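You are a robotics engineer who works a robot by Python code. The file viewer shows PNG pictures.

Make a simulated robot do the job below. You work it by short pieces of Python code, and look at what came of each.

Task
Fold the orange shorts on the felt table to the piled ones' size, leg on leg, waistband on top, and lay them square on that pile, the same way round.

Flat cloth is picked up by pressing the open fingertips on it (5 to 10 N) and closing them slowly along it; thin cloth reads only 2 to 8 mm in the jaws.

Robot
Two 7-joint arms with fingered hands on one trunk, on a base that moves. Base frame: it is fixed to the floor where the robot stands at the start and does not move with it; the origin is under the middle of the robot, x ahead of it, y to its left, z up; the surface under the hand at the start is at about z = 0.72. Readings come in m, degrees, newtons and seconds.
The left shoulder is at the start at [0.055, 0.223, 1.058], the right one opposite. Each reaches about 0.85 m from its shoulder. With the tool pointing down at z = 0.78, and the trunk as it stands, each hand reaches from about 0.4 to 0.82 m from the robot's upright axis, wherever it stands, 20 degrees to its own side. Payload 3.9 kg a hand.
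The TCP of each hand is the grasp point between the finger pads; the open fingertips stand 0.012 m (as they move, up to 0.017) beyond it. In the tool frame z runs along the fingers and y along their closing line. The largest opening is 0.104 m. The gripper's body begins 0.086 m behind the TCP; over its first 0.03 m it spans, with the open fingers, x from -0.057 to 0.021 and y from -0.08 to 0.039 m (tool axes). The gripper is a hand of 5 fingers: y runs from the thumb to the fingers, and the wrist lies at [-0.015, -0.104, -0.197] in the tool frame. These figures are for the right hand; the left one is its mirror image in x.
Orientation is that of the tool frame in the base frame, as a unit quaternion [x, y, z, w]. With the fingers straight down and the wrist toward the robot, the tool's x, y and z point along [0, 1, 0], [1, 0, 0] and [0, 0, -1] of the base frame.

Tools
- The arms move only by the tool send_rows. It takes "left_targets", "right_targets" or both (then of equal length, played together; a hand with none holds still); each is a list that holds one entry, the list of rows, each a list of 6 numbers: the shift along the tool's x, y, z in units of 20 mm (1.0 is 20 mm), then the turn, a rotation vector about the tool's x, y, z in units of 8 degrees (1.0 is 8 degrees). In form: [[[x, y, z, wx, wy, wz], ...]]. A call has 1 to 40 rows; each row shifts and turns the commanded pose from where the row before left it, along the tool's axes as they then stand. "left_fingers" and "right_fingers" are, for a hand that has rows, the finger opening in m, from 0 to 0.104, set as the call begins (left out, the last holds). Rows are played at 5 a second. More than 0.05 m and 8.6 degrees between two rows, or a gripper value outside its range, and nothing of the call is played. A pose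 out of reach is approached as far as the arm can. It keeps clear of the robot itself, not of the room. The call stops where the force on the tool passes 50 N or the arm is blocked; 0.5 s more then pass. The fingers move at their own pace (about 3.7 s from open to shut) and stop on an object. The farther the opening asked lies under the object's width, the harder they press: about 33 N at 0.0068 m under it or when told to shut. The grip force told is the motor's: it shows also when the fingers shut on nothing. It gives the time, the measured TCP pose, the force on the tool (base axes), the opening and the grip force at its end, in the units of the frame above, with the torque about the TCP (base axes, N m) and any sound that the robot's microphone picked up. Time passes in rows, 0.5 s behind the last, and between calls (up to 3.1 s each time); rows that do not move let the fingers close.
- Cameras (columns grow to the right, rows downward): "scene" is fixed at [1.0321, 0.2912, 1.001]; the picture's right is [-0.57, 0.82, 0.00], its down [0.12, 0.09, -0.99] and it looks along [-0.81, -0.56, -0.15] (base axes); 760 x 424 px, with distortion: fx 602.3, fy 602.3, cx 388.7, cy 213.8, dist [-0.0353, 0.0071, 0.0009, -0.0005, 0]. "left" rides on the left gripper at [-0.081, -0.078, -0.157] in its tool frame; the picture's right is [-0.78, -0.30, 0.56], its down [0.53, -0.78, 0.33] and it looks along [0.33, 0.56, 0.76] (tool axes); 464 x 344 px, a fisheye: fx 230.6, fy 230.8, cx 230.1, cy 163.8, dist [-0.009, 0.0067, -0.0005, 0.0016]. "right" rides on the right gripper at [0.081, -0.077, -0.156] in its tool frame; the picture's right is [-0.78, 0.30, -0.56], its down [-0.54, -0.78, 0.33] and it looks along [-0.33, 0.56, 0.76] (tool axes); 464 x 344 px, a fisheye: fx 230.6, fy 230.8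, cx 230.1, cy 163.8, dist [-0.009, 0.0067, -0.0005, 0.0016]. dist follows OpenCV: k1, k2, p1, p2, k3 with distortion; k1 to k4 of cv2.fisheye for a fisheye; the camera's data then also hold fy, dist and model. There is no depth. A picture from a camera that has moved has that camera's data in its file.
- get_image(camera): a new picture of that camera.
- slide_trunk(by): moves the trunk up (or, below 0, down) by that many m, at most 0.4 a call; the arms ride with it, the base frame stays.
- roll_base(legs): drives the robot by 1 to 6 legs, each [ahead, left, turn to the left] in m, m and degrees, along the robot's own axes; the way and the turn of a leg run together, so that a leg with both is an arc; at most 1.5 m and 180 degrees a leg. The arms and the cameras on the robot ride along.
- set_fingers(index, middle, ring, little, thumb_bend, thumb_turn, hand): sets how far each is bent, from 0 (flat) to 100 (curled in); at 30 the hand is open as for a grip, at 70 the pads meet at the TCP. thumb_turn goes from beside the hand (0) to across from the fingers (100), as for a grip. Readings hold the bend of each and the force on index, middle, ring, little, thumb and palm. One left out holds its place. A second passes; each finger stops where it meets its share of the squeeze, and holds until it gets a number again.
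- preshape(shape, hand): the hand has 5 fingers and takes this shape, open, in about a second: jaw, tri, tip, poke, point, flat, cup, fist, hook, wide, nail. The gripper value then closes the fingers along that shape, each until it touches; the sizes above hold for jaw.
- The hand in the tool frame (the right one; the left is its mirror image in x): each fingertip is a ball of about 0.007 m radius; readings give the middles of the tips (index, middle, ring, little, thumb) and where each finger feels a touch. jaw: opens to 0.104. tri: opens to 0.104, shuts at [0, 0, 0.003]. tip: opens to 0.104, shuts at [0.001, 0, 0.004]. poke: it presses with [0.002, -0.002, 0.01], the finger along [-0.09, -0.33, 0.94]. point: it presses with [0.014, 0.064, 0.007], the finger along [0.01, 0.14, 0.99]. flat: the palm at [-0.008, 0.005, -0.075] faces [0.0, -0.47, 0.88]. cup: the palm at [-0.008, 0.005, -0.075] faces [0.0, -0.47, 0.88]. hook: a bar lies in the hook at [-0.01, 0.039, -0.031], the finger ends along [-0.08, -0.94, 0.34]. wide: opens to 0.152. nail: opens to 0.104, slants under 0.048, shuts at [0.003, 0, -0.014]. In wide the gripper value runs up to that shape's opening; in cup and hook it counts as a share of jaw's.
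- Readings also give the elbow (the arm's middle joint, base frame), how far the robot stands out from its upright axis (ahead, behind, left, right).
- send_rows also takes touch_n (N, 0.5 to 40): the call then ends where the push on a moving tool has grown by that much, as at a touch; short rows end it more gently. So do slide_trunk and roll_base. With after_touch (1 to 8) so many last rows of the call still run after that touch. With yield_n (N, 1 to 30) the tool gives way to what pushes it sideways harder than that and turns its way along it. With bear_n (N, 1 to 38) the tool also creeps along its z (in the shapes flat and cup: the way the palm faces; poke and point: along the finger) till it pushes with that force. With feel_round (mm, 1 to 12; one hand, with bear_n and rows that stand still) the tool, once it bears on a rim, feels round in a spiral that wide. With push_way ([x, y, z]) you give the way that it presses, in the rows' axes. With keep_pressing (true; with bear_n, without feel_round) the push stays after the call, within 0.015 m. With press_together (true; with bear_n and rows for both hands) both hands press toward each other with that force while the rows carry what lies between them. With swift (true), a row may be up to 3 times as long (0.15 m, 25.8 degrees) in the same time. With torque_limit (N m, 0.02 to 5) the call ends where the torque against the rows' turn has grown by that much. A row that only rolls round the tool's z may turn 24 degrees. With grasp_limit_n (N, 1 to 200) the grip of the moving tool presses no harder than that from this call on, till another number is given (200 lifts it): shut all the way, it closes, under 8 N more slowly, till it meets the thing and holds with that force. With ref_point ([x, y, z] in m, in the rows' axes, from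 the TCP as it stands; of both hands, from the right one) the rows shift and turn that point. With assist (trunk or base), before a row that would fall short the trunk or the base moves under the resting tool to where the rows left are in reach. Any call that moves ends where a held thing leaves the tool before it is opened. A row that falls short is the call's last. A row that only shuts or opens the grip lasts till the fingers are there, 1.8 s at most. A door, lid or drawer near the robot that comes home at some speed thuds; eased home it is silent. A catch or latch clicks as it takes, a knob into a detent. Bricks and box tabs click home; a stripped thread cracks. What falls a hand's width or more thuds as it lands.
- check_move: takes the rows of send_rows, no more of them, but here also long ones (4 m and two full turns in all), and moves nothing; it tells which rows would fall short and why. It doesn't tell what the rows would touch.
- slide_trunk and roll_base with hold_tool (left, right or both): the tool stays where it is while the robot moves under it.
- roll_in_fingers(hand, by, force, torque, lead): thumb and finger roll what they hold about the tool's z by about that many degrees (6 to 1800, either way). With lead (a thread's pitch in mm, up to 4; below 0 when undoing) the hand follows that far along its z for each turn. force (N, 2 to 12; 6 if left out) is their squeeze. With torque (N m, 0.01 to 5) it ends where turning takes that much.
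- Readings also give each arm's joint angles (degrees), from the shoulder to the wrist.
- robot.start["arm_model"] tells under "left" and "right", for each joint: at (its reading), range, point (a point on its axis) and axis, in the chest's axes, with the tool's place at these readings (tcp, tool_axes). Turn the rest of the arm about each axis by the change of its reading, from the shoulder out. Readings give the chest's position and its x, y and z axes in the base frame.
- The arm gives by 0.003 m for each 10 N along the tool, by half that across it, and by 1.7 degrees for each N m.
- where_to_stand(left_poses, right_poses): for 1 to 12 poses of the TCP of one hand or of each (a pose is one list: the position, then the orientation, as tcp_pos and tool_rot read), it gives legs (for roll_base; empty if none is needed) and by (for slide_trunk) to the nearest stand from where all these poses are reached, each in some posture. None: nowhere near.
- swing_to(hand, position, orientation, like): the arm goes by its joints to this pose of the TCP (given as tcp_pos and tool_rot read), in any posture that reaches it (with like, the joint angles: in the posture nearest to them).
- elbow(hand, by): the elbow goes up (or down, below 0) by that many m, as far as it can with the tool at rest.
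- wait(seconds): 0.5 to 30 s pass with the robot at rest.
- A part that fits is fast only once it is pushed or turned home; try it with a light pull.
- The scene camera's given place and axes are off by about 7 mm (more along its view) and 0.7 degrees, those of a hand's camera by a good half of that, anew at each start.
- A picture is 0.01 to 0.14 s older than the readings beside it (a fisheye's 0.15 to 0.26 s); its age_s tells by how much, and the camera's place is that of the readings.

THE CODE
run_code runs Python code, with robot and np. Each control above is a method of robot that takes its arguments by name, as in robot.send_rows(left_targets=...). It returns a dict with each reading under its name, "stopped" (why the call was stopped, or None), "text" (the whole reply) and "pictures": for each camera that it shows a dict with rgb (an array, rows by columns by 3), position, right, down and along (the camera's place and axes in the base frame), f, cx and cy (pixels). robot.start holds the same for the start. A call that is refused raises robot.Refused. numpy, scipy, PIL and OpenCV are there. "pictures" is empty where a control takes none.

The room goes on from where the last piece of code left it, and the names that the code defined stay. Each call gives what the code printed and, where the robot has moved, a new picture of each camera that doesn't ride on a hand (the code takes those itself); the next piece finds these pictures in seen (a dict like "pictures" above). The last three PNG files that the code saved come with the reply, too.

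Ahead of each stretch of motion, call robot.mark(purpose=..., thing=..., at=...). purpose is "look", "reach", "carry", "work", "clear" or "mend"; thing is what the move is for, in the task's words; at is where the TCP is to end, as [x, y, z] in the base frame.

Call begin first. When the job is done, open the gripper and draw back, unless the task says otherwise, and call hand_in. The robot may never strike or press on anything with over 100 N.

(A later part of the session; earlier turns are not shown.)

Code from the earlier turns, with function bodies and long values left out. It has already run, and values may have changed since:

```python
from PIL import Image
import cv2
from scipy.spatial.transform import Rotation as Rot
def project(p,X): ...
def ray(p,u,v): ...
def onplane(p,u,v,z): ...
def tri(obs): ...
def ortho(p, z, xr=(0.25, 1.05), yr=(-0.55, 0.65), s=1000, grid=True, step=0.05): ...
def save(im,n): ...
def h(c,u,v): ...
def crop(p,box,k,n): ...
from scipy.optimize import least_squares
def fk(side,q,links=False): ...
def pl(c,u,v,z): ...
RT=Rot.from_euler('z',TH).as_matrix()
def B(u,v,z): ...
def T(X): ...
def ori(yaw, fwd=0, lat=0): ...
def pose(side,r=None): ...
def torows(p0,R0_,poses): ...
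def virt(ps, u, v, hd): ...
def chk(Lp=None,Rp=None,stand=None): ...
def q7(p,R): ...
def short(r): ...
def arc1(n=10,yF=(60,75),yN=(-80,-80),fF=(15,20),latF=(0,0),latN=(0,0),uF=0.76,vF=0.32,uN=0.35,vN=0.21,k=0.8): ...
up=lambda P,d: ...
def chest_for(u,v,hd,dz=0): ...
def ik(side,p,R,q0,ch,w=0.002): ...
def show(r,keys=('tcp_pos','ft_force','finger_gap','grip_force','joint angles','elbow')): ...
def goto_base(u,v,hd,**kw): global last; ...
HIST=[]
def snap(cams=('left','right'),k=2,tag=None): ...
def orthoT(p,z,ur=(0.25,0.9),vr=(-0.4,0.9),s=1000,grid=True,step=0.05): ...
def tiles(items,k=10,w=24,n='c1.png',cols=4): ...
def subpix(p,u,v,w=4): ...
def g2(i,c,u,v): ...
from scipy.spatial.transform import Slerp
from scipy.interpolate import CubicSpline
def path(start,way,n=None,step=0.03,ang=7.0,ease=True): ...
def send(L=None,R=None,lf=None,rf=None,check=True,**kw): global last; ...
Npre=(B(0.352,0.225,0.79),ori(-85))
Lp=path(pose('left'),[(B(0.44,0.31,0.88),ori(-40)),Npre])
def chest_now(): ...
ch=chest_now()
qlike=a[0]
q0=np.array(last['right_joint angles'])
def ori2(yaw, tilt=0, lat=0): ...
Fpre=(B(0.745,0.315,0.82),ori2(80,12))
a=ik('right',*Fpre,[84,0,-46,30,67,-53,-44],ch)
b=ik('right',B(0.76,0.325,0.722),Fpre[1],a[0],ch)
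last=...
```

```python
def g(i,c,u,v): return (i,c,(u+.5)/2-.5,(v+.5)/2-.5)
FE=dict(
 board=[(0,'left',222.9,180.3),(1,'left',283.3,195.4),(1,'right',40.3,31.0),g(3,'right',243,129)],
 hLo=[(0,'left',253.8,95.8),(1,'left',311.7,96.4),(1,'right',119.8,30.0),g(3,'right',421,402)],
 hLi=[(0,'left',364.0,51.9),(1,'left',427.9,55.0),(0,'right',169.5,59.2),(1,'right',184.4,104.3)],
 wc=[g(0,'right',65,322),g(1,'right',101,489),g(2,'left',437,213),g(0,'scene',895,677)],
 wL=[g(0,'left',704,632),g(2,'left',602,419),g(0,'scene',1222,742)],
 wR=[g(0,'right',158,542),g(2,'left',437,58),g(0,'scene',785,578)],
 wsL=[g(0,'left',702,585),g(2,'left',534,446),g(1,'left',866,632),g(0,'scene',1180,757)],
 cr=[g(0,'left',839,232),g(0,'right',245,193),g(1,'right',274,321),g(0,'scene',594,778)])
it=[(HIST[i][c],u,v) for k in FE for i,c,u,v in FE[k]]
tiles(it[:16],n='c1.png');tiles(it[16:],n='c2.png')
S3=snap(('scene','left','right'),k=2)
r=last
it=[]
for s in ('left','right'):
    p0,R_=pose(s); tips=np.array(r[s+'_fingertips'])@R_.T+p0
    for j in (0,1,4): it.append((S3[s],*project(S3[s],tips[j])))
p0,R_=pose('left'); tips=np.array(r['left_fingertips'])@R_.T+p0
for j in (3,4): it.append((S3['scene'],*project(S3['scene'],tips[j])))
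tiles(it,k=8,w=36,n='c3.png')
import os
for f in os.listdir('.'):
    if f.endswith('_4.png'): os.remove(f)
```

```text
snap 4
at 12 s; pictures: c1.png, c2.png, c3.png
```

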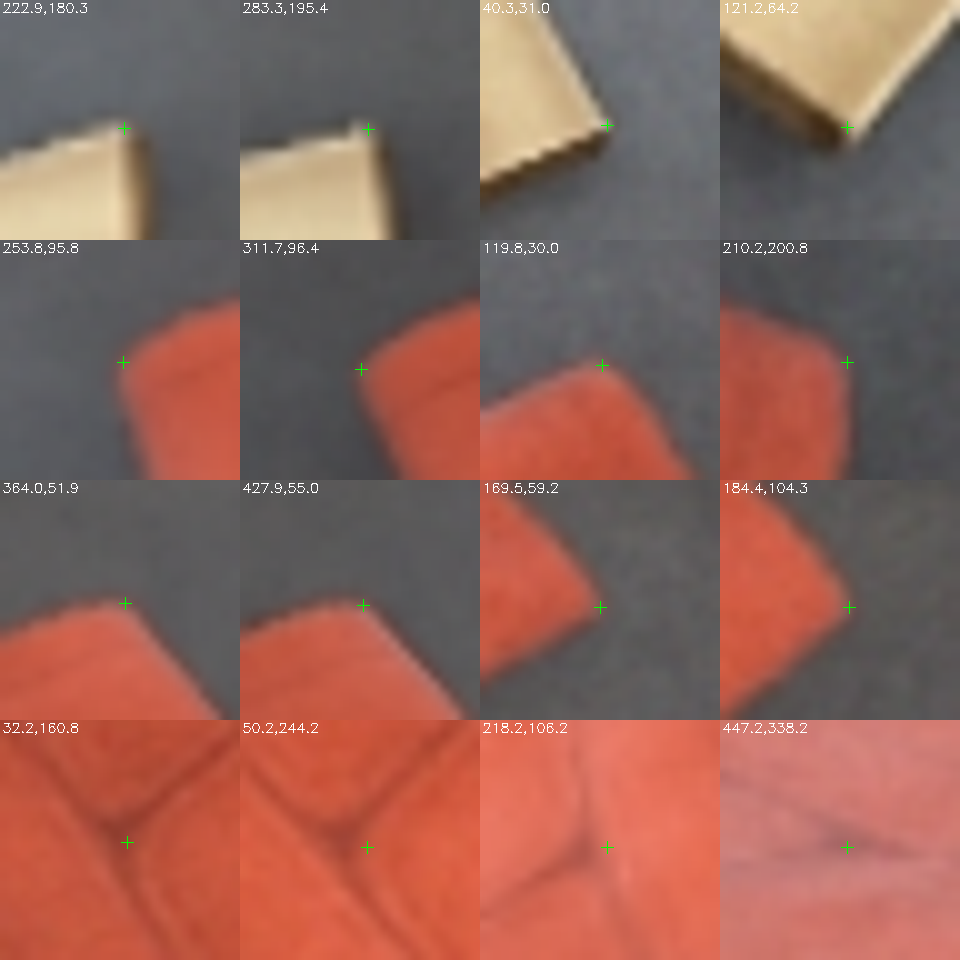

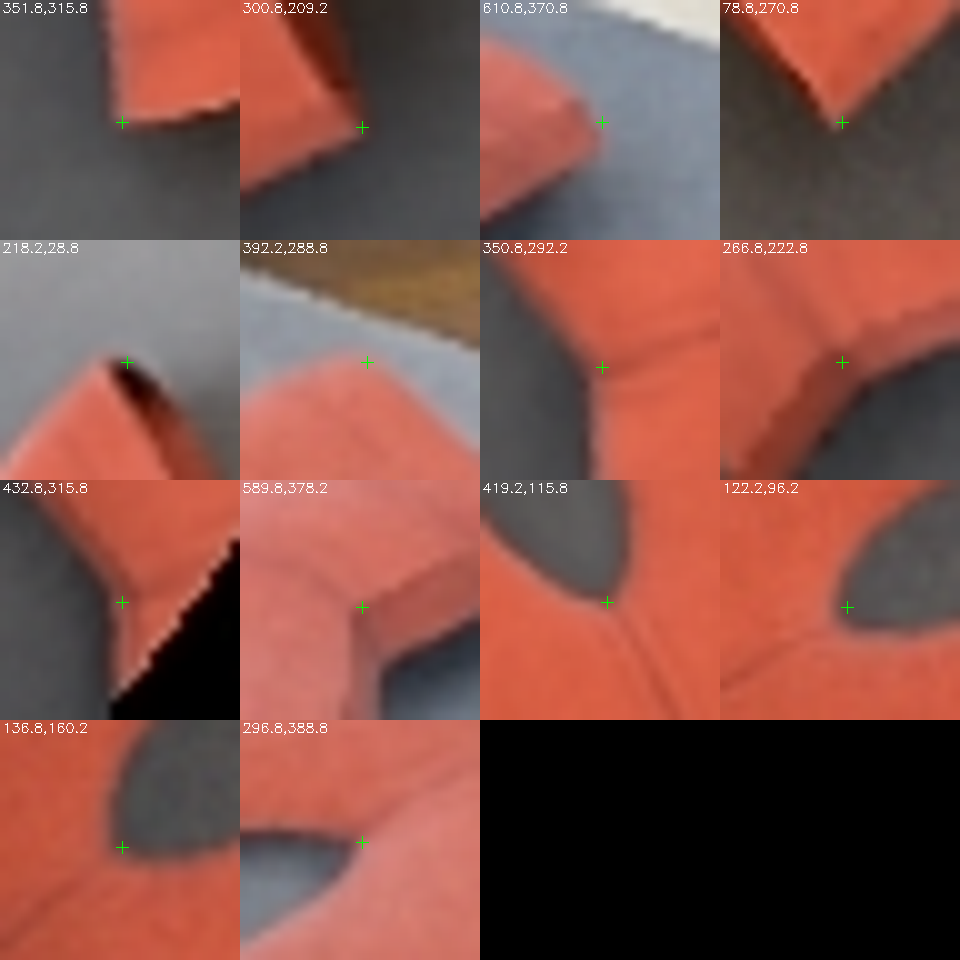

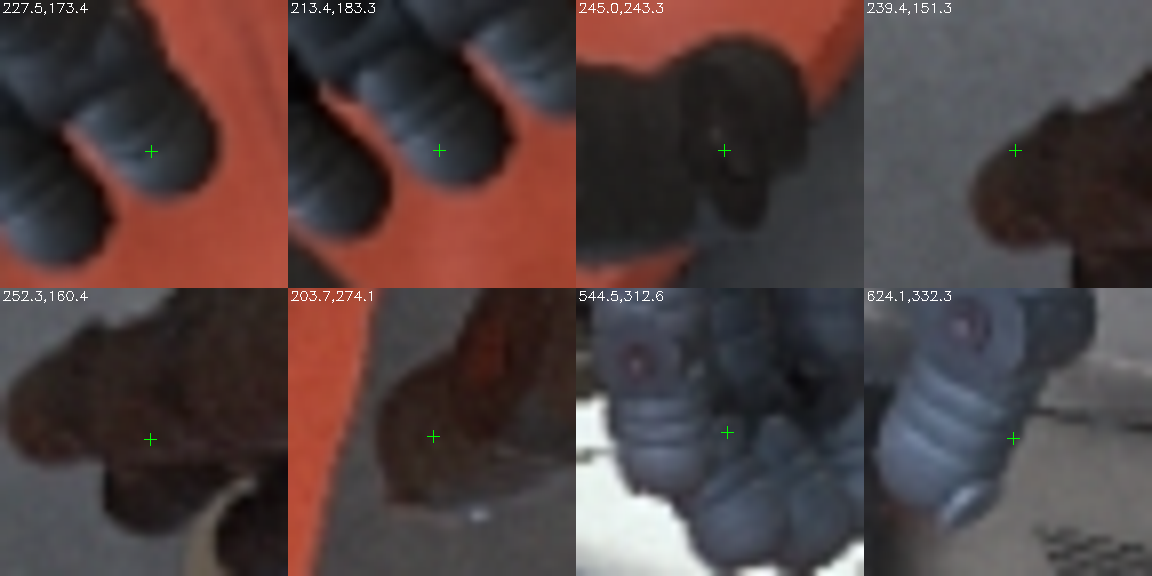

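```python
FE=dict(
 board=[(0,'left',222.9,180.3),(1,'left',283.3,195.4),(1,'right',40.3,31.3),(3,'right',121.5,65.5)],
 hLo=[(0,'left',253.8,95.8),(1,'left',311.7,96.4),(1,'right',119.8,30.0),(3,'right',209.8,200.8)],
 hLi=[(0,'left',364.0,51.9),(1,'left',427.9,55.0),(0,'right',169.5,59.2),(1,'right',184.4,104.3)],
 hRi=[(0,'left',389.3,43.3),(1,'left',451.3,47.8),(0,'right',186.1,76.0),(1,'right',202.7,124.5)],
 wc=[(0,'right',30.8,160.1),(1,'right',47.5,244.3),(2,'left',216.3,107.0),(0,'scene',447,337.7)],
 wL=[(0,'left',351.8,315.8),(2,'left',300.8,209.5),(0,'scene',610.6,373.1)],
 wR=[(0,'right',78.1,271.4),(2,'left',216,28.3),(0,'scene',391,287.8)],
 wsL=[(0,'left',351.3,292.2),(2,'left',266.8,222.1),(1,'left',434.1,315.1),(0,'scene',589.1,378.3)],
 cr=[(0,'left',419.7,116.1),(0,'right',121,97.5),(1,'right',136.3,160.7),(0,'scene',296.8,388.8)])
KN=[]
for s,offs in (('left',{0:(1.5,-.75),1:(2.6,-1.9)}),('right',{0:(.9,6),1:(.6,5.5)})):
    p0,R_=pose(s); tips=np.array(last[s+'_fingertips'])@R_.T+p0
    for j,o in offs.items(): KN.append((4,s,tips[j],project(S3[s],tips[j])+o))
p0,R_=pose('left'); tips=np.array(last['left_fingertips'])@R_.T+p0
for j,o in {3:(-8.4,2.5),4:(-10.4,2.75)}.items(): KN.append((4,'scene',tips[j],project(S3['scene'],tips[j])+o))
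CAL={c:np.zeros(6) for c in ('left','right','scene')}
def corr(p,c,cal=None):
    e=(cal or CAL)[c]; A=np.array([p['right'],p['down'],p['along']]).T
    U,_,Vt=np.linalg.svd(A); A=U@Vt
    A2=A@Rot.from_rotvec(np.radians(e[:3])).as_matrix(); q=dict(p)
    q['right'],q['down'],q['along']=A2.T; q['position']=p['position']+A@e[3:]/1000; return q
def BA(verbose=True):
    names=list(FE); X0=np.array([tri([(HIST[i][c],u,v) for i,c,u,v in FE[k]])[0] for k in names])
    def f(x):
        cal=dict(left=x[:6],right=x[6:12],scene=x[12:18]); X=x[18:].reshape(-1,3); res=[]
        for k,Xk in zip(names,X):
            for i,c,u,v in FE[k]: res+=list((project(corr(HIST[i][c],c,cal),Xk)-[u,v])/0.8)
        for i,c,Xk,uv in KN: res+=list((project(corr(HIST[i][c],c,cal),Xk)-uv)/1.5)
        res+=list(x[:12]/np.tile([.4,.4,.4,4,4,4],2))+list(x[12:18]/[.7,.7,.7,7,7,10])
        return np.array(res)
    s=least_squares(f,np.r_[np.zeros(18),X0.ravel()],loss='soft_l1',x_scale='jac')
    CAL.update(left=s.x[:6],right=s.x[6:12],scene=s.x[12:18])
    X=dict(zip(names,s.x[18:].reshape(-1,3)))
    if verbose:
        print({c:CAL[c].round(2).tolist() for c in CAL},'rms',np.sqrt(np.mean(s.fun**2)))
        for k in names: print(k,T(X[k]).round(4),[np.round(project(corr(HIST[i][c],c),X[k])-[u,v],1).tolist() for i,c,u,v in FE[k]])
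    return X
XF=BA()
def C(i,c): return corr(HIST[i][c],c)
```

```text
{'left': [-0.07, 0.02, 0.33, -1.12, 0.39, -6.41], 'right': [0.47, -0.18, -0.04, -0.3, -3.51, -4.88], 'scene': [-0.08, -0.52, -0.47, 9.23, -4.54, -17.55]} rms 0.52315304077325
board [0.6099 0.4582 0.7221] [[0.7, -0.0], [0.0, -0.0], [-0.1, 0.2], [0.3, -0.3]]
hLo [0.7956 0.3536 0.7234] [[0.0, 0.5], [-0.3, -0.1], [-1.0, -0.1], [0.2, 0.6]]
hLi [0.7918 0.0698 0.7207] [[0.4, 0.2], [-0.1, 0.4], [0.2, -0.3], [0.3, -0.3]]
hRi [0.7901 0.0028 0.7219] [[0.4, -0.2], [-0.3, 0.1], [-0.5, -0.1], [0.4, 0.0]]
wc [0.3743 0.036  0.7247] [[0.2, 0.3], [-0.1, -0.2], [-0.5, -0.4], [0.4, 0.3]]
wL [0.3121 0.2378 0.7275] [[0.0, -0.2], [0.3, 0.2], [-0.3, -0.2]]
wR [ 0.3147 -0.1592  0.7397] [[-0.3, -0.3], [0.5, -0.6], [-0.8, 0.0]]
wsL [0.351  0.2353 0.7308] [[-0.2, 0.8], [-0.2, -0.1], [0.3, -0.4], [0.1, 0.2]]
cr [0.6038 0.0367 0.7187] [[-0.3, -0.3], [0.1, 0.5], [-0.4, -0.0], [-0.0, -0.1]]
at 12 s; pictures: none, as the robot has not moved
```

```python
save(np.hstack([orthoT(C(4,'right'),0.720,(0.6,0.87),(0.2,0.42),3000,step=0.02),orthoT(C(2,'left'),0.722,(0.26,0.53),(0.12,0.34),3000,step=0.02)]),'c1.png')
save(orthoT(C(1,'right'),0.721,(0.25,0.9),(-0.4,0.55),1300),'c2.png')
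# pile heights
print('pile hem corners',T(tri([(C(1,'left'),140+748/6-.5,180+367/6-.5),(C(4,'right'),77.5,11.5)])[0]))
crop(HIST[4]['right'],(30,0,200,70),8,'c3.png')
```

```text
pile hem corners [0.52315731 0.48784171 0.74068045]
at 12 s; pictures: c1.png, c2.png, c3.png
```

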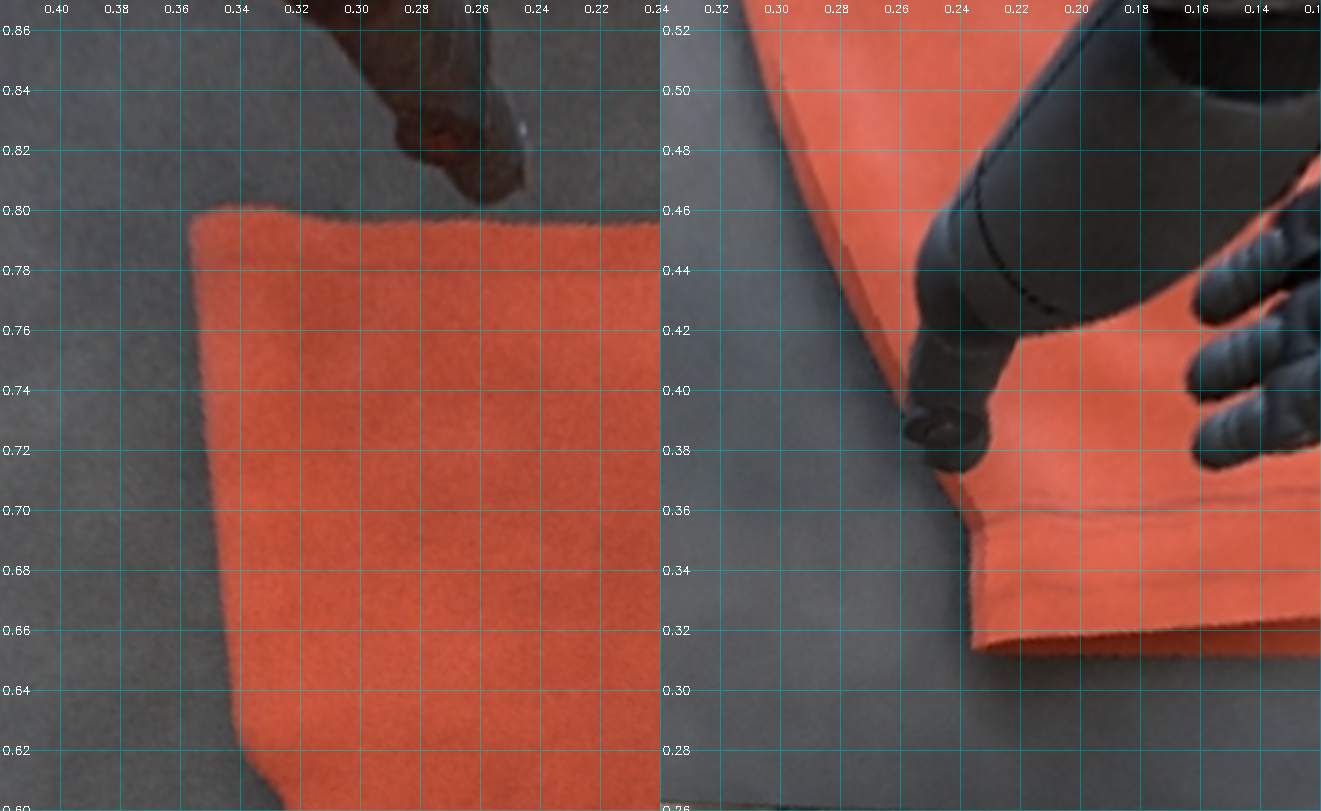

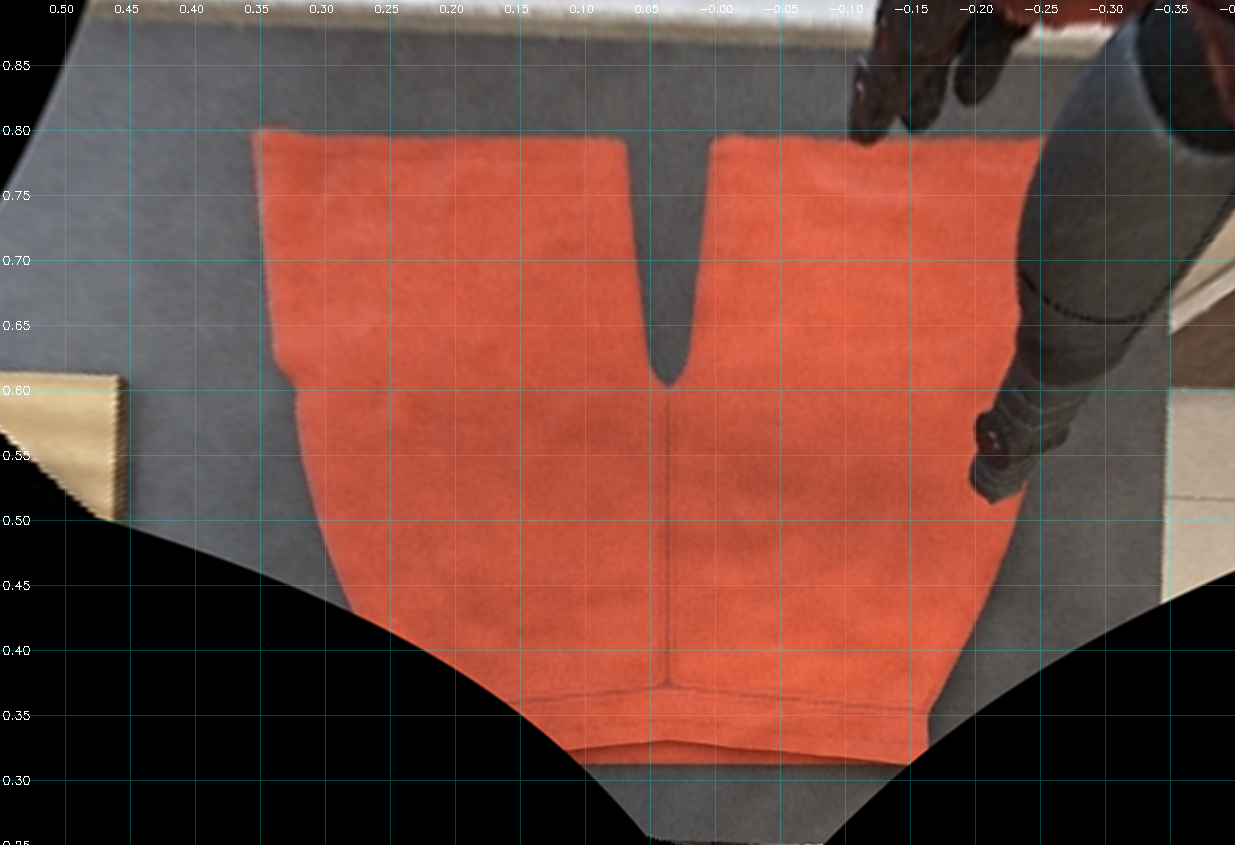

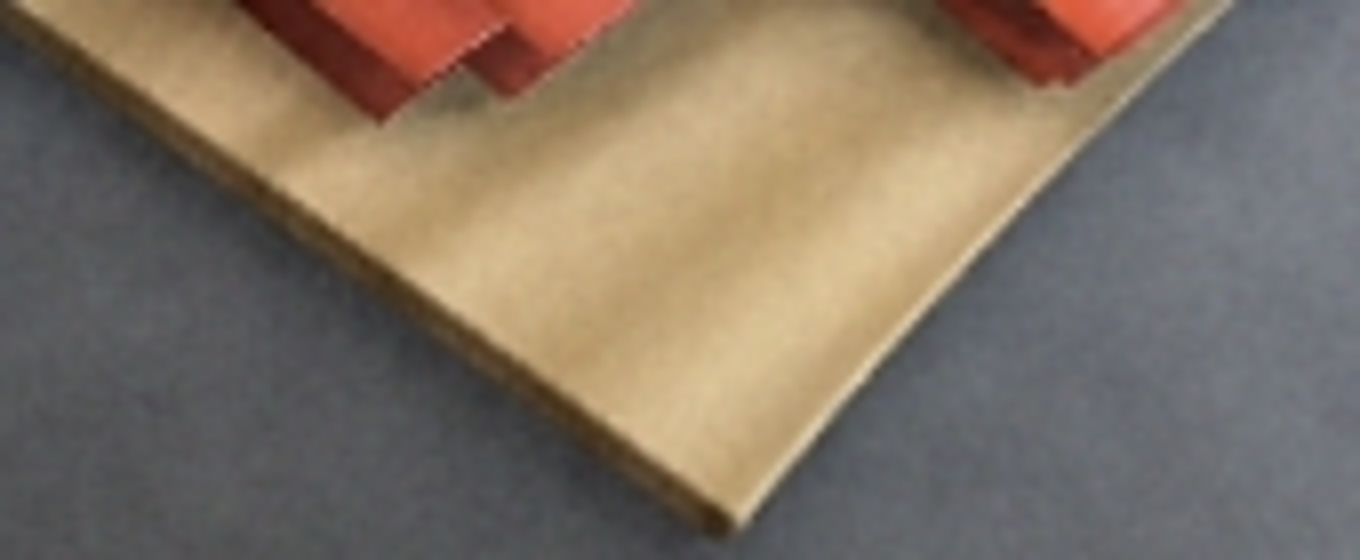

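```python
print(last['left_fingertips'])
Ng=(B(0.339,0.213,0.741),ori(-88)); Fg=(B(0.753,0.328,0.738),ori2(87,15))
n=10
Lp=path(pose('left'),[Ng],n=n); Rp=path(pose('right'),[Fg],n=n)
c=chk(Lp+[up(Ng,-0.018)],Rp+[(Fg[0]+Fg[1][:,2]*0.018,Fg[1])]); print(short(c))
tl=np.array(last['left_fingertips']); tr=tl*[-1,1,1]
print((( tl@Ng[1].T+Ng[0])@RT).round(3)); print(((tr@Fg[1].T+Fg[0])@RT).round(3))
```

```text
[[-0.0055, 0.0323, 0.004], [0.0115, 0.0318, 0.0038], [0.0275, 0.033, -0.0004], [0.0427, 0.0353, -0.0125], [0.0004, -0.0334, 0.0025]]
every row is in reach
[[0.335 0.181 0.737]
 [0.352 0.182 0.737]
 [0.368 0.181 0.741]
 [0.383 0.179 0.754]
 [0.338 0.246 0.739]]
[[0.75  0.36  0.733]
 [0.767 0.359 0.737]
 [0.781 0.36  0.746]
 [0.793 0.361 0.761]
 [0.752 0.295 0.736]]
at 12 s; pictures: scene
```

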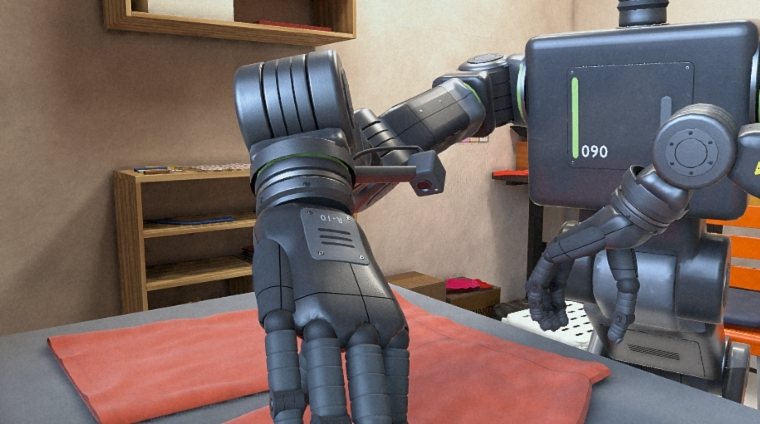

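```python
Fg=(B(0.752,0.328,0.738),ori2(87,13,3))
Lp=path(pose('left'),[Ng],n=n); Rp=path(pose('right'),[Fg],n=n)
c=chk(Lp+[up(Ng,-0.018)],Rp+[(Fg[0]+Fg[1][:,2]*0.018,Fg[1])]); print(short(c))
Z=[[0.0]*6]
def still(k,sides=('left','right'),**kw):
    global last
    last=robot.send_rows(**{s+'_targets':[Z*k] for s in sides},**kw); show(last,('ft_force','finger_gap','grip_force','finger forces')); return last
if 'every row' in c['text']:
    robot.mark(purpose='reach',thing='orange shorts, left side seam at hem and waistband',at=[float(x) for x in Fg[0]-[0,0,0.012]])
    send(Lp,Rp,rf=0.05)
    r=still(7,bear_n=7); print(r['text'])
    Q=snap()
```

```text
every row is in reach
t 15.7 stopped None base [0.105, 0.1047, -0.1] chest [0.1192, 0.106, 1.0644]
left uvz [0.3383 0.2109 0.7407] {'tcp_pos': [0.3833, 0.1095, 0.7407], 'ft_force': [0.0, 0.1, 0.0], 'finger_gap': 0.0498, 'grip_force': 0.0, 'joint angles': [62.8, 35.8, -77.1, 127.3, 73.6, -64.5, -20.5], 'elbow': [0.382, 0.504, 0.899]}
right uvz [0.7514 0.3284 0.7382] {'tcp_pos': [0.8128, 0.1086, 0.7382], 'ft_force': [0.2, 0.1, 0.4], 'finger_gap': 0.0492, 'grip_force': 0.2, 'joint angles': [75.9, -0.8, -46.3, 31.9, 67.3, -55.9, -59.9], 'elbow': [0.463, -0.099, 0.943]}
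t 17.2 stopped None base [0.1049, 0.1047, -0.1] chest [0.1174, 0.1063, 1.0645]
left uvz [0.3383 0.2105 0.7332] {'ft_force': [0.0, 0.7, 7.6], 'finger_gap': 0.0498, 'grip_force': 0.1, 'finger forces': [0.0, 0.0, 0.1, 0.0, 0.0, 0.1]}
right uvz [0.7529 0.329  0.7337] {'ft_force': [-2.9, -0.3, 7.1], 'finger_gap': 0.0505, 'grip_force': 0.1, 'finger forces': [0.0, 0.1, 0.0, 0.0, 0.0, 0.0]}
t: 17.2
left_tcp_pos: [0.3832, 0.1091, 0.7332]
left_tool_rot: [0.992, -0.125, -0.002, 0.006]
left_ft_force: [0.0, 0.7, 7.6]
left_mean force: [0.08, 0.12, 3.47]
left_wrist_torque: [-0.22, 0.03, 0.02]
left_finger_gap: 0.0498
left_grip_force: 0.1
left_shape: jaw
left_bend: [51.0, 51.0, 51.0, 51.0, 50.0, 100.0]
left_finger forces: [0.0, 0.0, 0.1, 0.0, 0.0, 0.1]
left_fingertips: [[-0.0055, 0.0323, 0.004], [0.0113, 0.0308, 0.004], [0.0275, 0.033, -0.0004], [0.0427, 0.0353, -0.0125], [0.0004, -0.0334, 0.0025]]
left_joint angles: [61.7, 36.1, -77.5, 126.4, 73.2, -63.3, -21.9]
left_elbow: [0.379, 0.506, 0.895]
right_tcp_pos: [0.8144, 0.1087, 0.7337]
right_tool_rot: [0.168, 0.979, 0.007, 0.113]
right_ft_force: [-2.9, -0.3, 7.1]
right_mean force: [-1.33, -0.11, 4.4]
right_wrist_torque: [-0.24, 0.16, -0.06]
right_finger_gap: 0.0505
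right_grip_force: 0.1
right_shape: jaw
right_bend: [51.0, 51.0, 50.0, 51.0, 50.0, 100.0]
right_finger forces: [0.0, 0.1, 0.0, 0.0, 0.0, 0.0]
right_fingertips: [[0.0057, 0.0315, 0.0043], [-0.0109, 0.0317, 0.0042], [-0.0274, 0.033, 0.001], [-0.0416, 0.0355, -0.0128], [0.0015, -0.0345, 0.0023]]
right_joint angles: [76.7, -2.2, -45.8, 27.9, 67.8, -55.0, -62.2]
right_elbow: [0.464, -0.091, 0.948]
left joints allow a turn about the tool's z of: [190.0, -120.0]
right joints allow a turn about the tool's z of: [110.0, 0.0]
trunk travel left (down, up): [-0.182, 0.21]
robot x, y, heading: [0.1049, 0.1047, -0.1]
stands out: [0.77, 0.42, 0.47, 0.29]
chest position: [0.1174, 0.1063, 1.0645]
chest axes: [[0.9876, -0.0001, -0.1567], [0.0, 1.0, -0.0008], [0.1567, 0.0008, 0.9876]]
snap 5
at 17 s; pictures: scene, left_5.png, right_5.png
```

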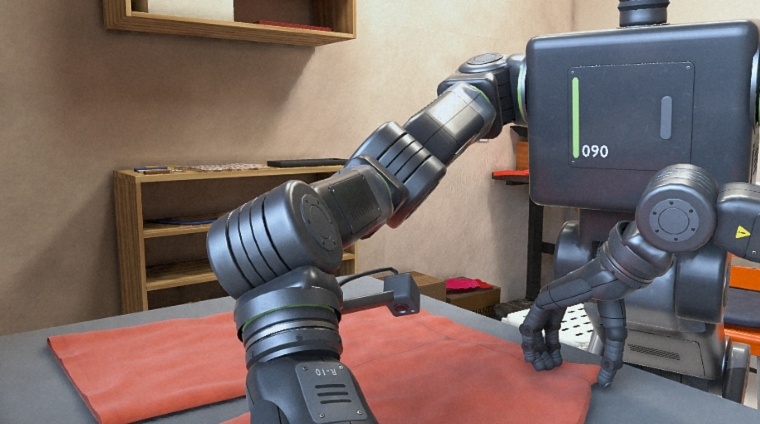

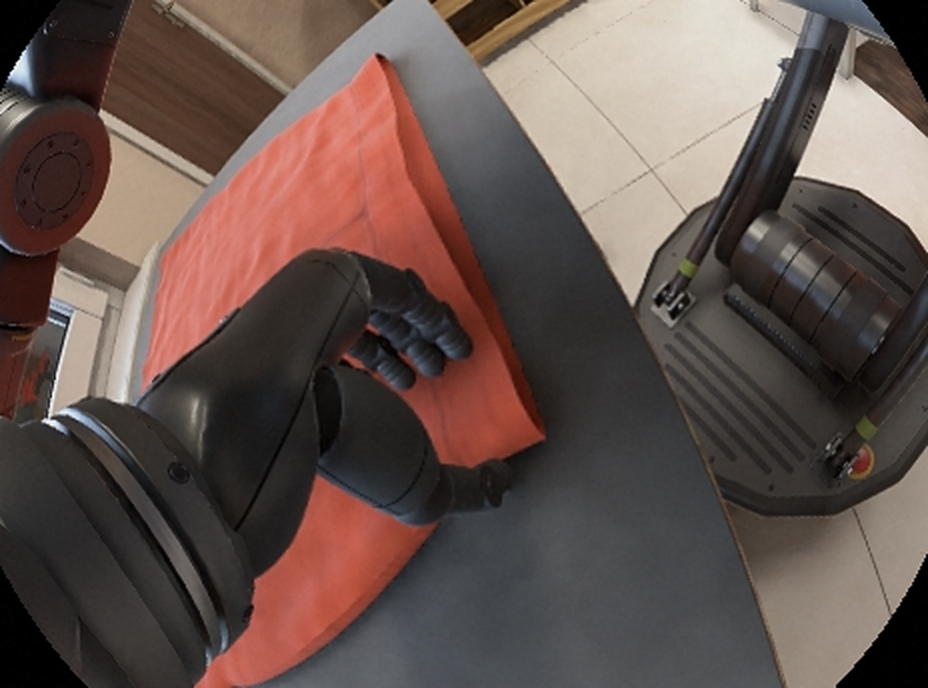

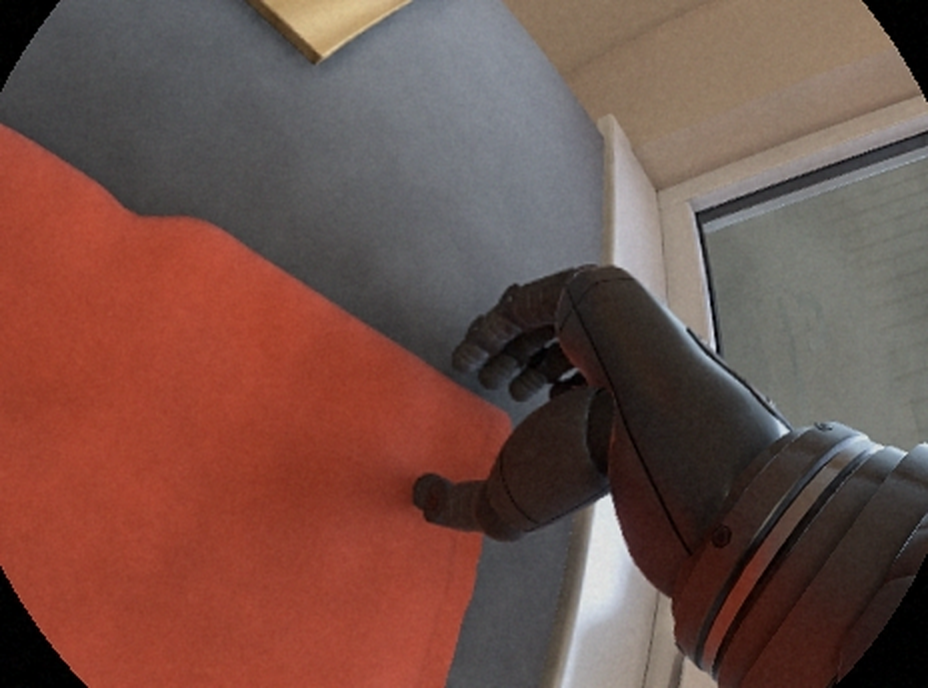

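```python
robot.mark(purpose='work',thing='orange shorts: pinch the left side seam',at=last['right_tcp_pos'])
r=still(10,bear_n=7,left_fingers=0.0,right_fingers=0.0)
print(r['left_wrist_torque'],r['right_wrist_torque'],r['left_fingertips'],r['right_fingertips'])
Q=snap(('scene','left','right'))
def zoomhands(Q,n='c1.png'):
    a=Image.fromarray(Q['left']['rgb']).crop((160,120,320,290)).resize((800,850),Image.BICUBIC)
    b=Image.fromarray(Q['right']['rgb']).crop((140,120,300,290)).resize((800,850),Image.BICUBIC)
    save(np.hstack([np.array(a),np.array(b)]),n)
zoomhands(Q)
crop(Q['scene'],(480,280,660,424),5,'c2.png')
```

```text
t 22.2 stopped None base [0.105, 0.1047, -0.1] chest [0.1178, 0.1056, 1.0645]
left uvz [0.3396 0.2103 0.7333] {'ft_force': [2.5, -2.1, 6.9], 'finger_gap': 0.0156, 'grip_force': 33.0, 'finger forces': [0.1, 0.0, 0.0, 0.0, 0.0, 0.0]}
right uvz [0.7538 0.3284 0.7307] {'ft_force': [-1.7, -1.7, 7.3], 'finger_gap': 0.0, 'grip_force': 33.3, 'finger forces': [0.0, 0.0, 0.0, 0.1, 0.1, 0.0]}
[-0.2, 0.01, 0.07] [-0.03, 0.11, 0.03] [[-0.0058, 0.0215, 0.0028], [0.0113, 0.0251, 0.003], [0.0268, 0.0163, -0.0017], [0.0434, 0.0226, -0.0124], [-0.0006, 0.0105, -0.002]] [[0.0054, -0.0049, 0.0009], [-0.0113, -0.004, 0.0018], [-0.0266, -0.0002, 0.0007], [-0.0422, 0.002, -0.0121], [-0.0021, -0.0091, -0.0006]]
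snap 6
at 22 s; pictures: scene, right_6.png, c1.png, c2.png
```

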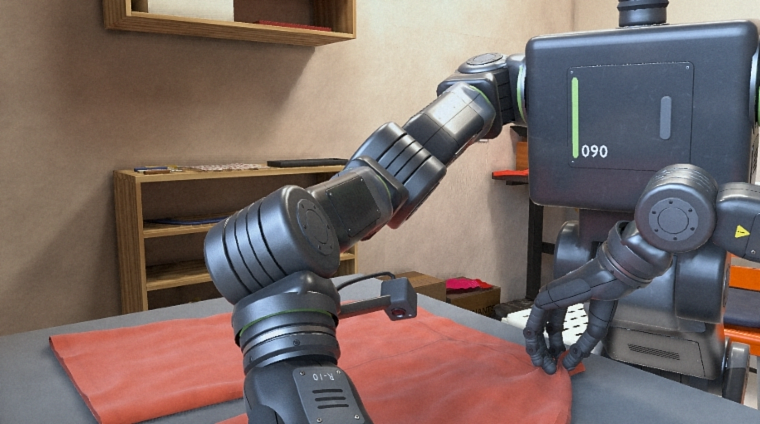

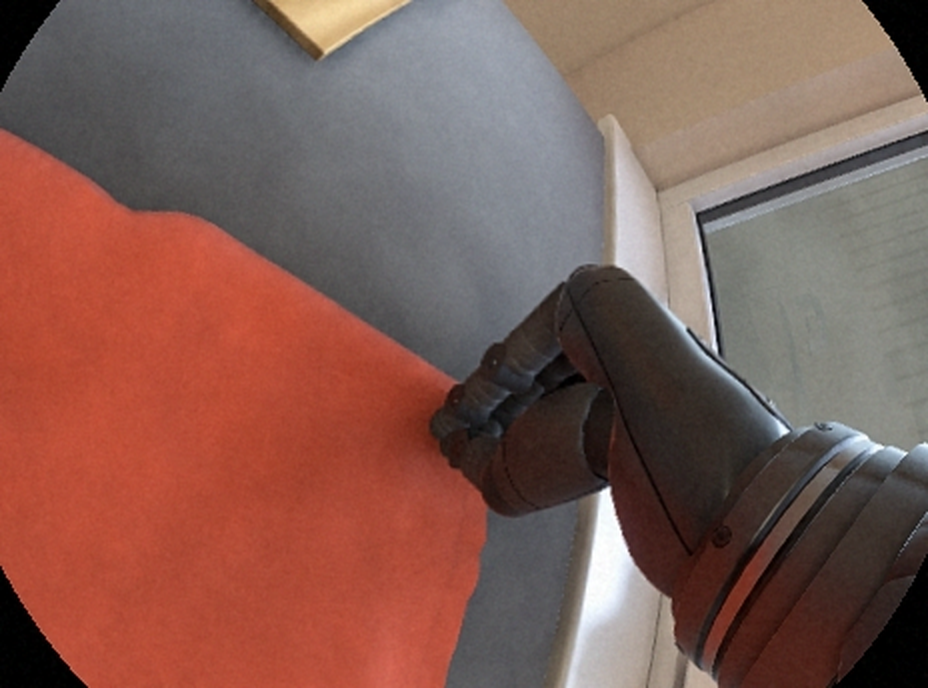

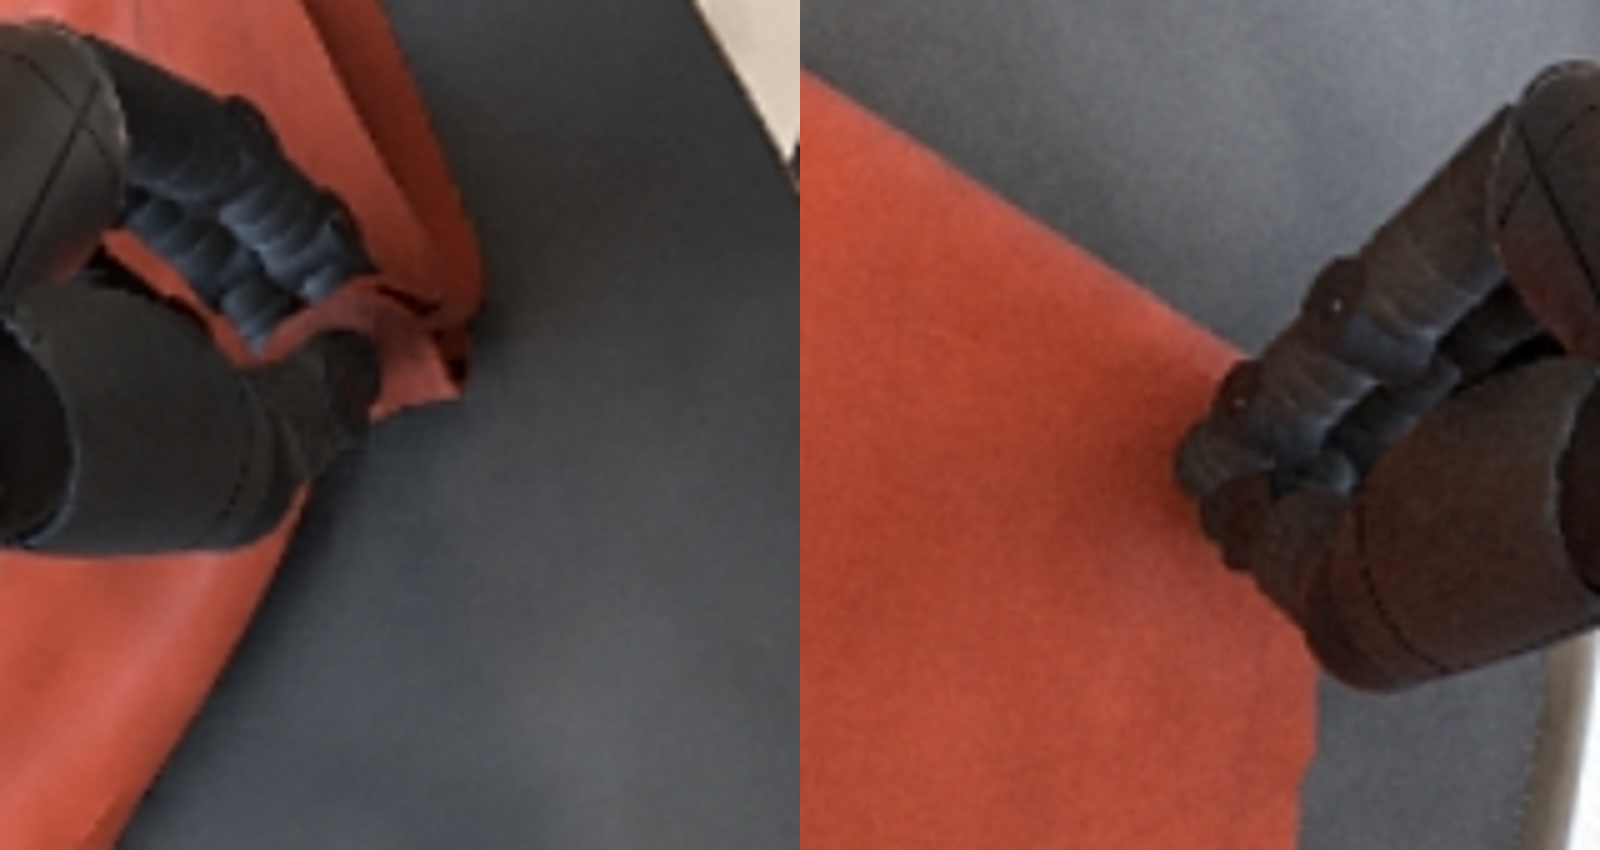

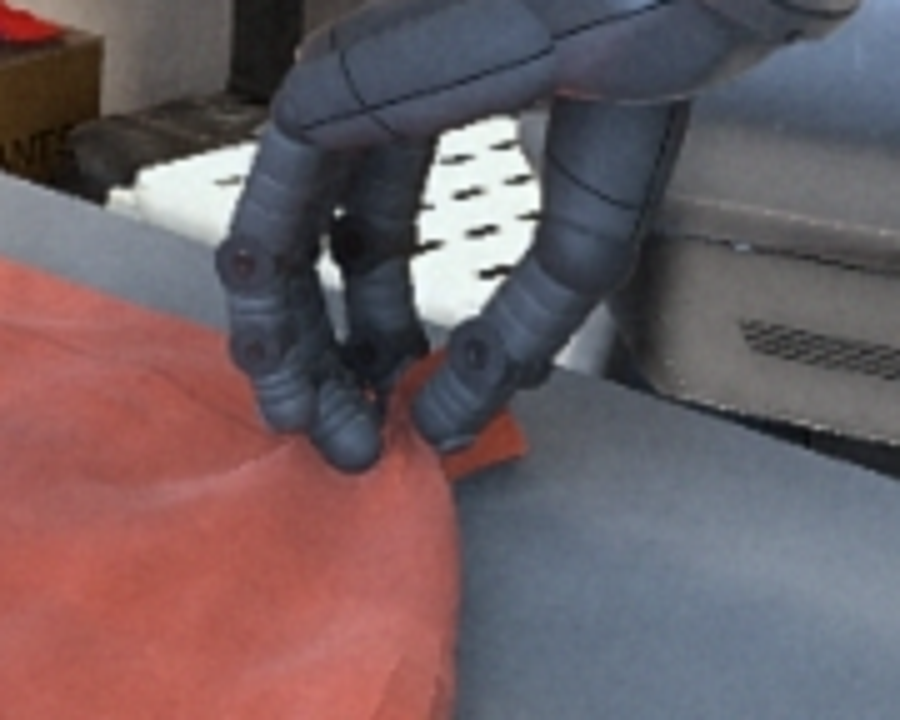

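```python
save(np.hstack([orthoT(C(i,'right'),0.720,(0.58,0.87),(0.2,0.42),2400,step=0.02) for i in (4,5,6)]),'c1.png')
for s in ('left','right'):
    p0,R_=pose(s); print(s,((np.array(last[s+'_fingertips'])@R_.T+p0)@RT).round(4), last[s+'_bend'])
print(last['text'])
```

```text
left [[0.3345 0.1886 0.7307]
 [0.3517 0.1855 0.7306]
 [0.3669 0.1948 0.7352]
 [0.3837 0.1891 0.746 ]
 [0.3393 0.1998 0.7354]] [59.0, 56.0, 64.0, 60.0, 71.0, 100.0]
right [[0.7485 0.3239 0.7283]
 [0.765  0.3238 0.7312]
 [0.7798 0.3266 0.7359]
 [0.7923 0.3272 0.7519]
 [0.7552 0.3192 0.7312]] [72.0, 73.0, 72.0, 72.0, 65.0, 100.0]
t: 22.2
left_tcp_pos: [0.3844, 0.1085, 0.7333]
left_tool_rot: [0.992, -0.124, 0.0, 0.005]
left_ft_force: [2.5, -2.1, 6.9]
left_mean force: [2.09, -1.72, 6.68]
left_wrist_torque: [-0.2, 0.01, 0.07]
left_finger_gap: 0.0156
left_grip_force: 33.0
left_shape: jaw
left_bend: [59.0, 56.0, 64.0, 60.0, 71.0, 100.0]
left_finger forces: [0.1, 0.0, 0.0, 0.0, 0.0, 0.0]
left_fingertips: [[-0.0058, 0.0215, 0.0028], [0.0113, 0.0251, 0.003], [0.0268, 0.0163, -0.0017], [0.0434, 0.0226, -0.0124], [-0.0006, 0.0105, -0.002]]
left_joint angles: [61.7, 36.1, -77.4, 126.4, 72.9, -63.2, -21.8]
left_elbow: [0.379, 0.506, 0.895]
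right_tcp_pos: [0.8151, 0.1079, 0.7307]
right_tool_rot: [0.166, 0.979, 0.011, 0.114]
right_ft_force: [-1.7, -1.7, 7.3]
right_mean force: [-1.61, -1.56, 7.0]
right_wrist_torque: [-0.03, 0.11, 0.03]
right_finger_gap: 0.0
right_grip_force: 33.3
right_shape: jaw
right_bend: [72.0, 73.0, 72.0, 72.0, 65.0, 100.0]
right_finger forces: [0.0, 0.0, 0.0, 0.1, 0.1, 0.0]
right_fingertips: [[0.0054, -0.0049, 0.0009], [-0.0113, -0.004, 0.0018], [-0.0266, -0.0002, 0.0007], [-0.0422, 0.002, -0.0121], [-0.0021, -0.0091, -0.0006]]
right_joint angles: [76.6, -2.4, -45.3, 27.1, 68.2, -54.7, -63.4]
right_elbow: [0.464, -0.0901, 0.948]
left joints allow a turn about the tool's z of: [190.0, -120.0]
right joints allow a turn about the tool's z of: [110.0, 0.0]
trunk travel left (down, up): [-0.182, 0.21]
robot x, y, heading: [0.105, 0.1047, -0.1]
stands out: [0.77, 0.42, 0.47, 0.29]
chest position: [0.1178, 0.1056, 1.0645]
chest axes: [[0.9876, -0.0001, -0.157], [0.0, 1.0, -0.0002], [0.157, 0.0002, 0.9876]]
at 22 s; pictures: c1.png
```

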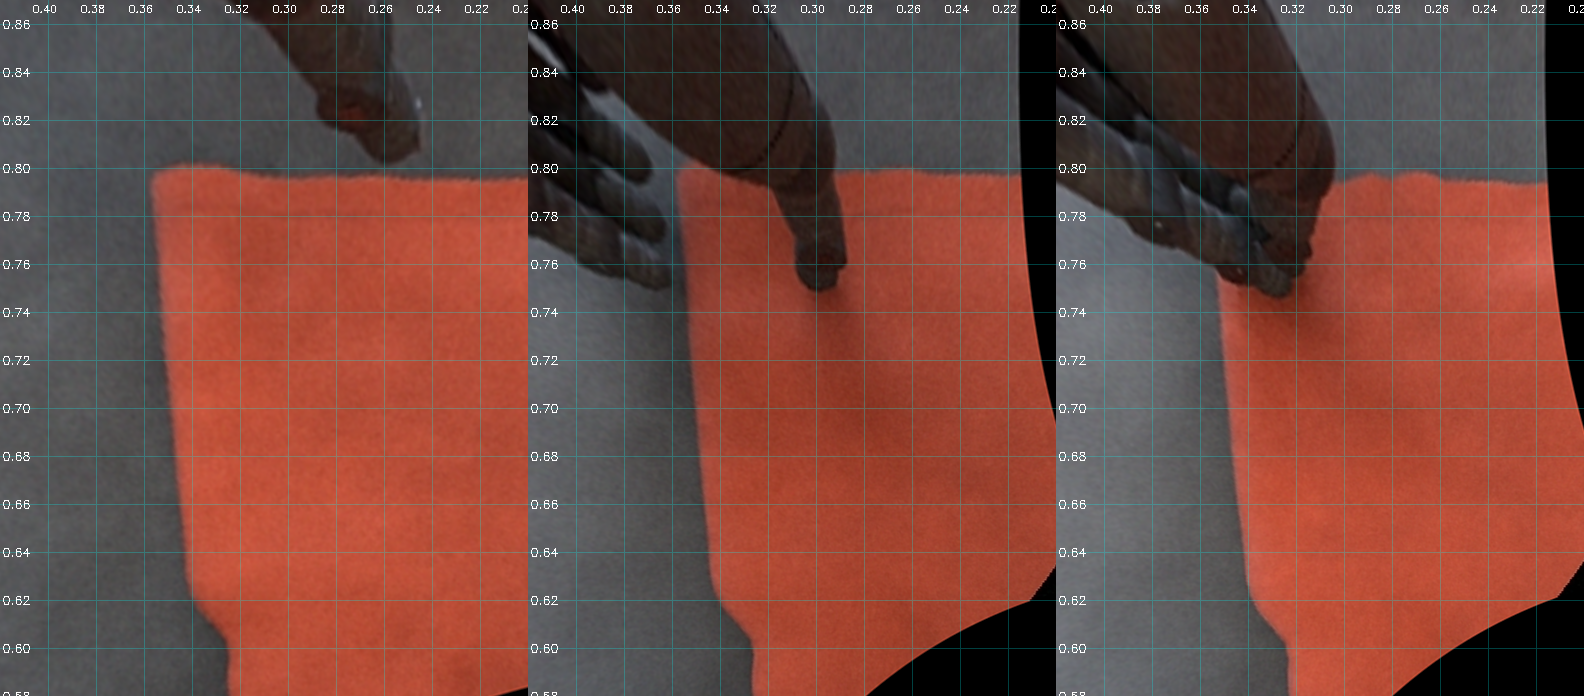

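```python
tiles([(HIST[4]['right'],121.5,65.5),(HIST[5]['right'],158.5,30),(HIST[1]['right'],40.3,31.3),(HIST[5]['left'],272,218),(HIST[4]['right'],63,151),(HIST[5]['right'],68,107),(HIST[5]['left'],189,27),(HIST[5]['left'],184,103)],k=14,n='c1.png')
# felt height by texture match between views
def texz(pa,pb,ur,vr,zs):
    out=[]
    for z in zs:
        ims=[]
        for p in (pa,pb):
            a=orthoT(p,z,ur,vr,500,False).astype(np.float32).mean(2); a=np.log(a+5)
            a=cv2.GaussianBlur(a,(0,0),1.5)-cv2.GaussianBlur(a,(0,0),7); ims.append(a[8:-8,8:-8].ravel())
        out.append(np.corrcoef(*ims)[0,1])
    return np.round(out,2)
zs=np.arange(0.700,0.731,0.003); print(zs.round(3))
for a,b,ur,vr in [((1,'left'),(5,'right'),(0.64,0.76),(0.39,0.55)),((4,'right'),(5,'right'),(0.64,0.76),(0.39,0.55)),((1,'right'),(5,'right'),(0.64,0.76),(0.39,0.5)),((1,'left'),(4,'right'),(0.64,0.76),(0.39,0.55)),((0,'left'),(5,'left'),(0.29,0.42),(0.29,0.42)),((2,'left'),(5,'left'),(0.28,0.38),(0.27,0.36))]:
    print(a,b,texz(C(*a),C(*b),ur,vr,zs))
```

```text
[0.7   0.703 0.706 0.709 0.712 0.715 0.718 0.721 0.724 0.727 0.73 ]
(1, 'left') (5, 'right') [0.07 0.2  0.36 0.53 0.68 0.78 0.76 0.64 0.44 0.22 0.06]
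(4, 'right') (5, 'right') [0.4  0.5  0.59 0.67 0.73 0.76 0.75 0.7  0.63 0.5  0.37]
(1, 'right') (5, 'right') [0.45 0.49 0.55 0.59 0.61 0.64 0.65 0.64 0.65 0.61 0.57]
(1, 'left') (4, 'right') [0.47 0.58 0.66 0.73 0.79 0.83 0.83 0.79 0.72 0.63 0.51]
(0, 'left') (5, 'left') [ 0.04  0.03  0.02  0.02  0.01  0.   -0.   -0.01 -0.01 -0.02 -0.02]
(2, 'left') (5, 'left') [ 0.28  0.25  0.2   0.16  0.13  0.09  0.06  0.03  0.01 -0.02 -0.04]
at 22 s; pictures: c1.png
```

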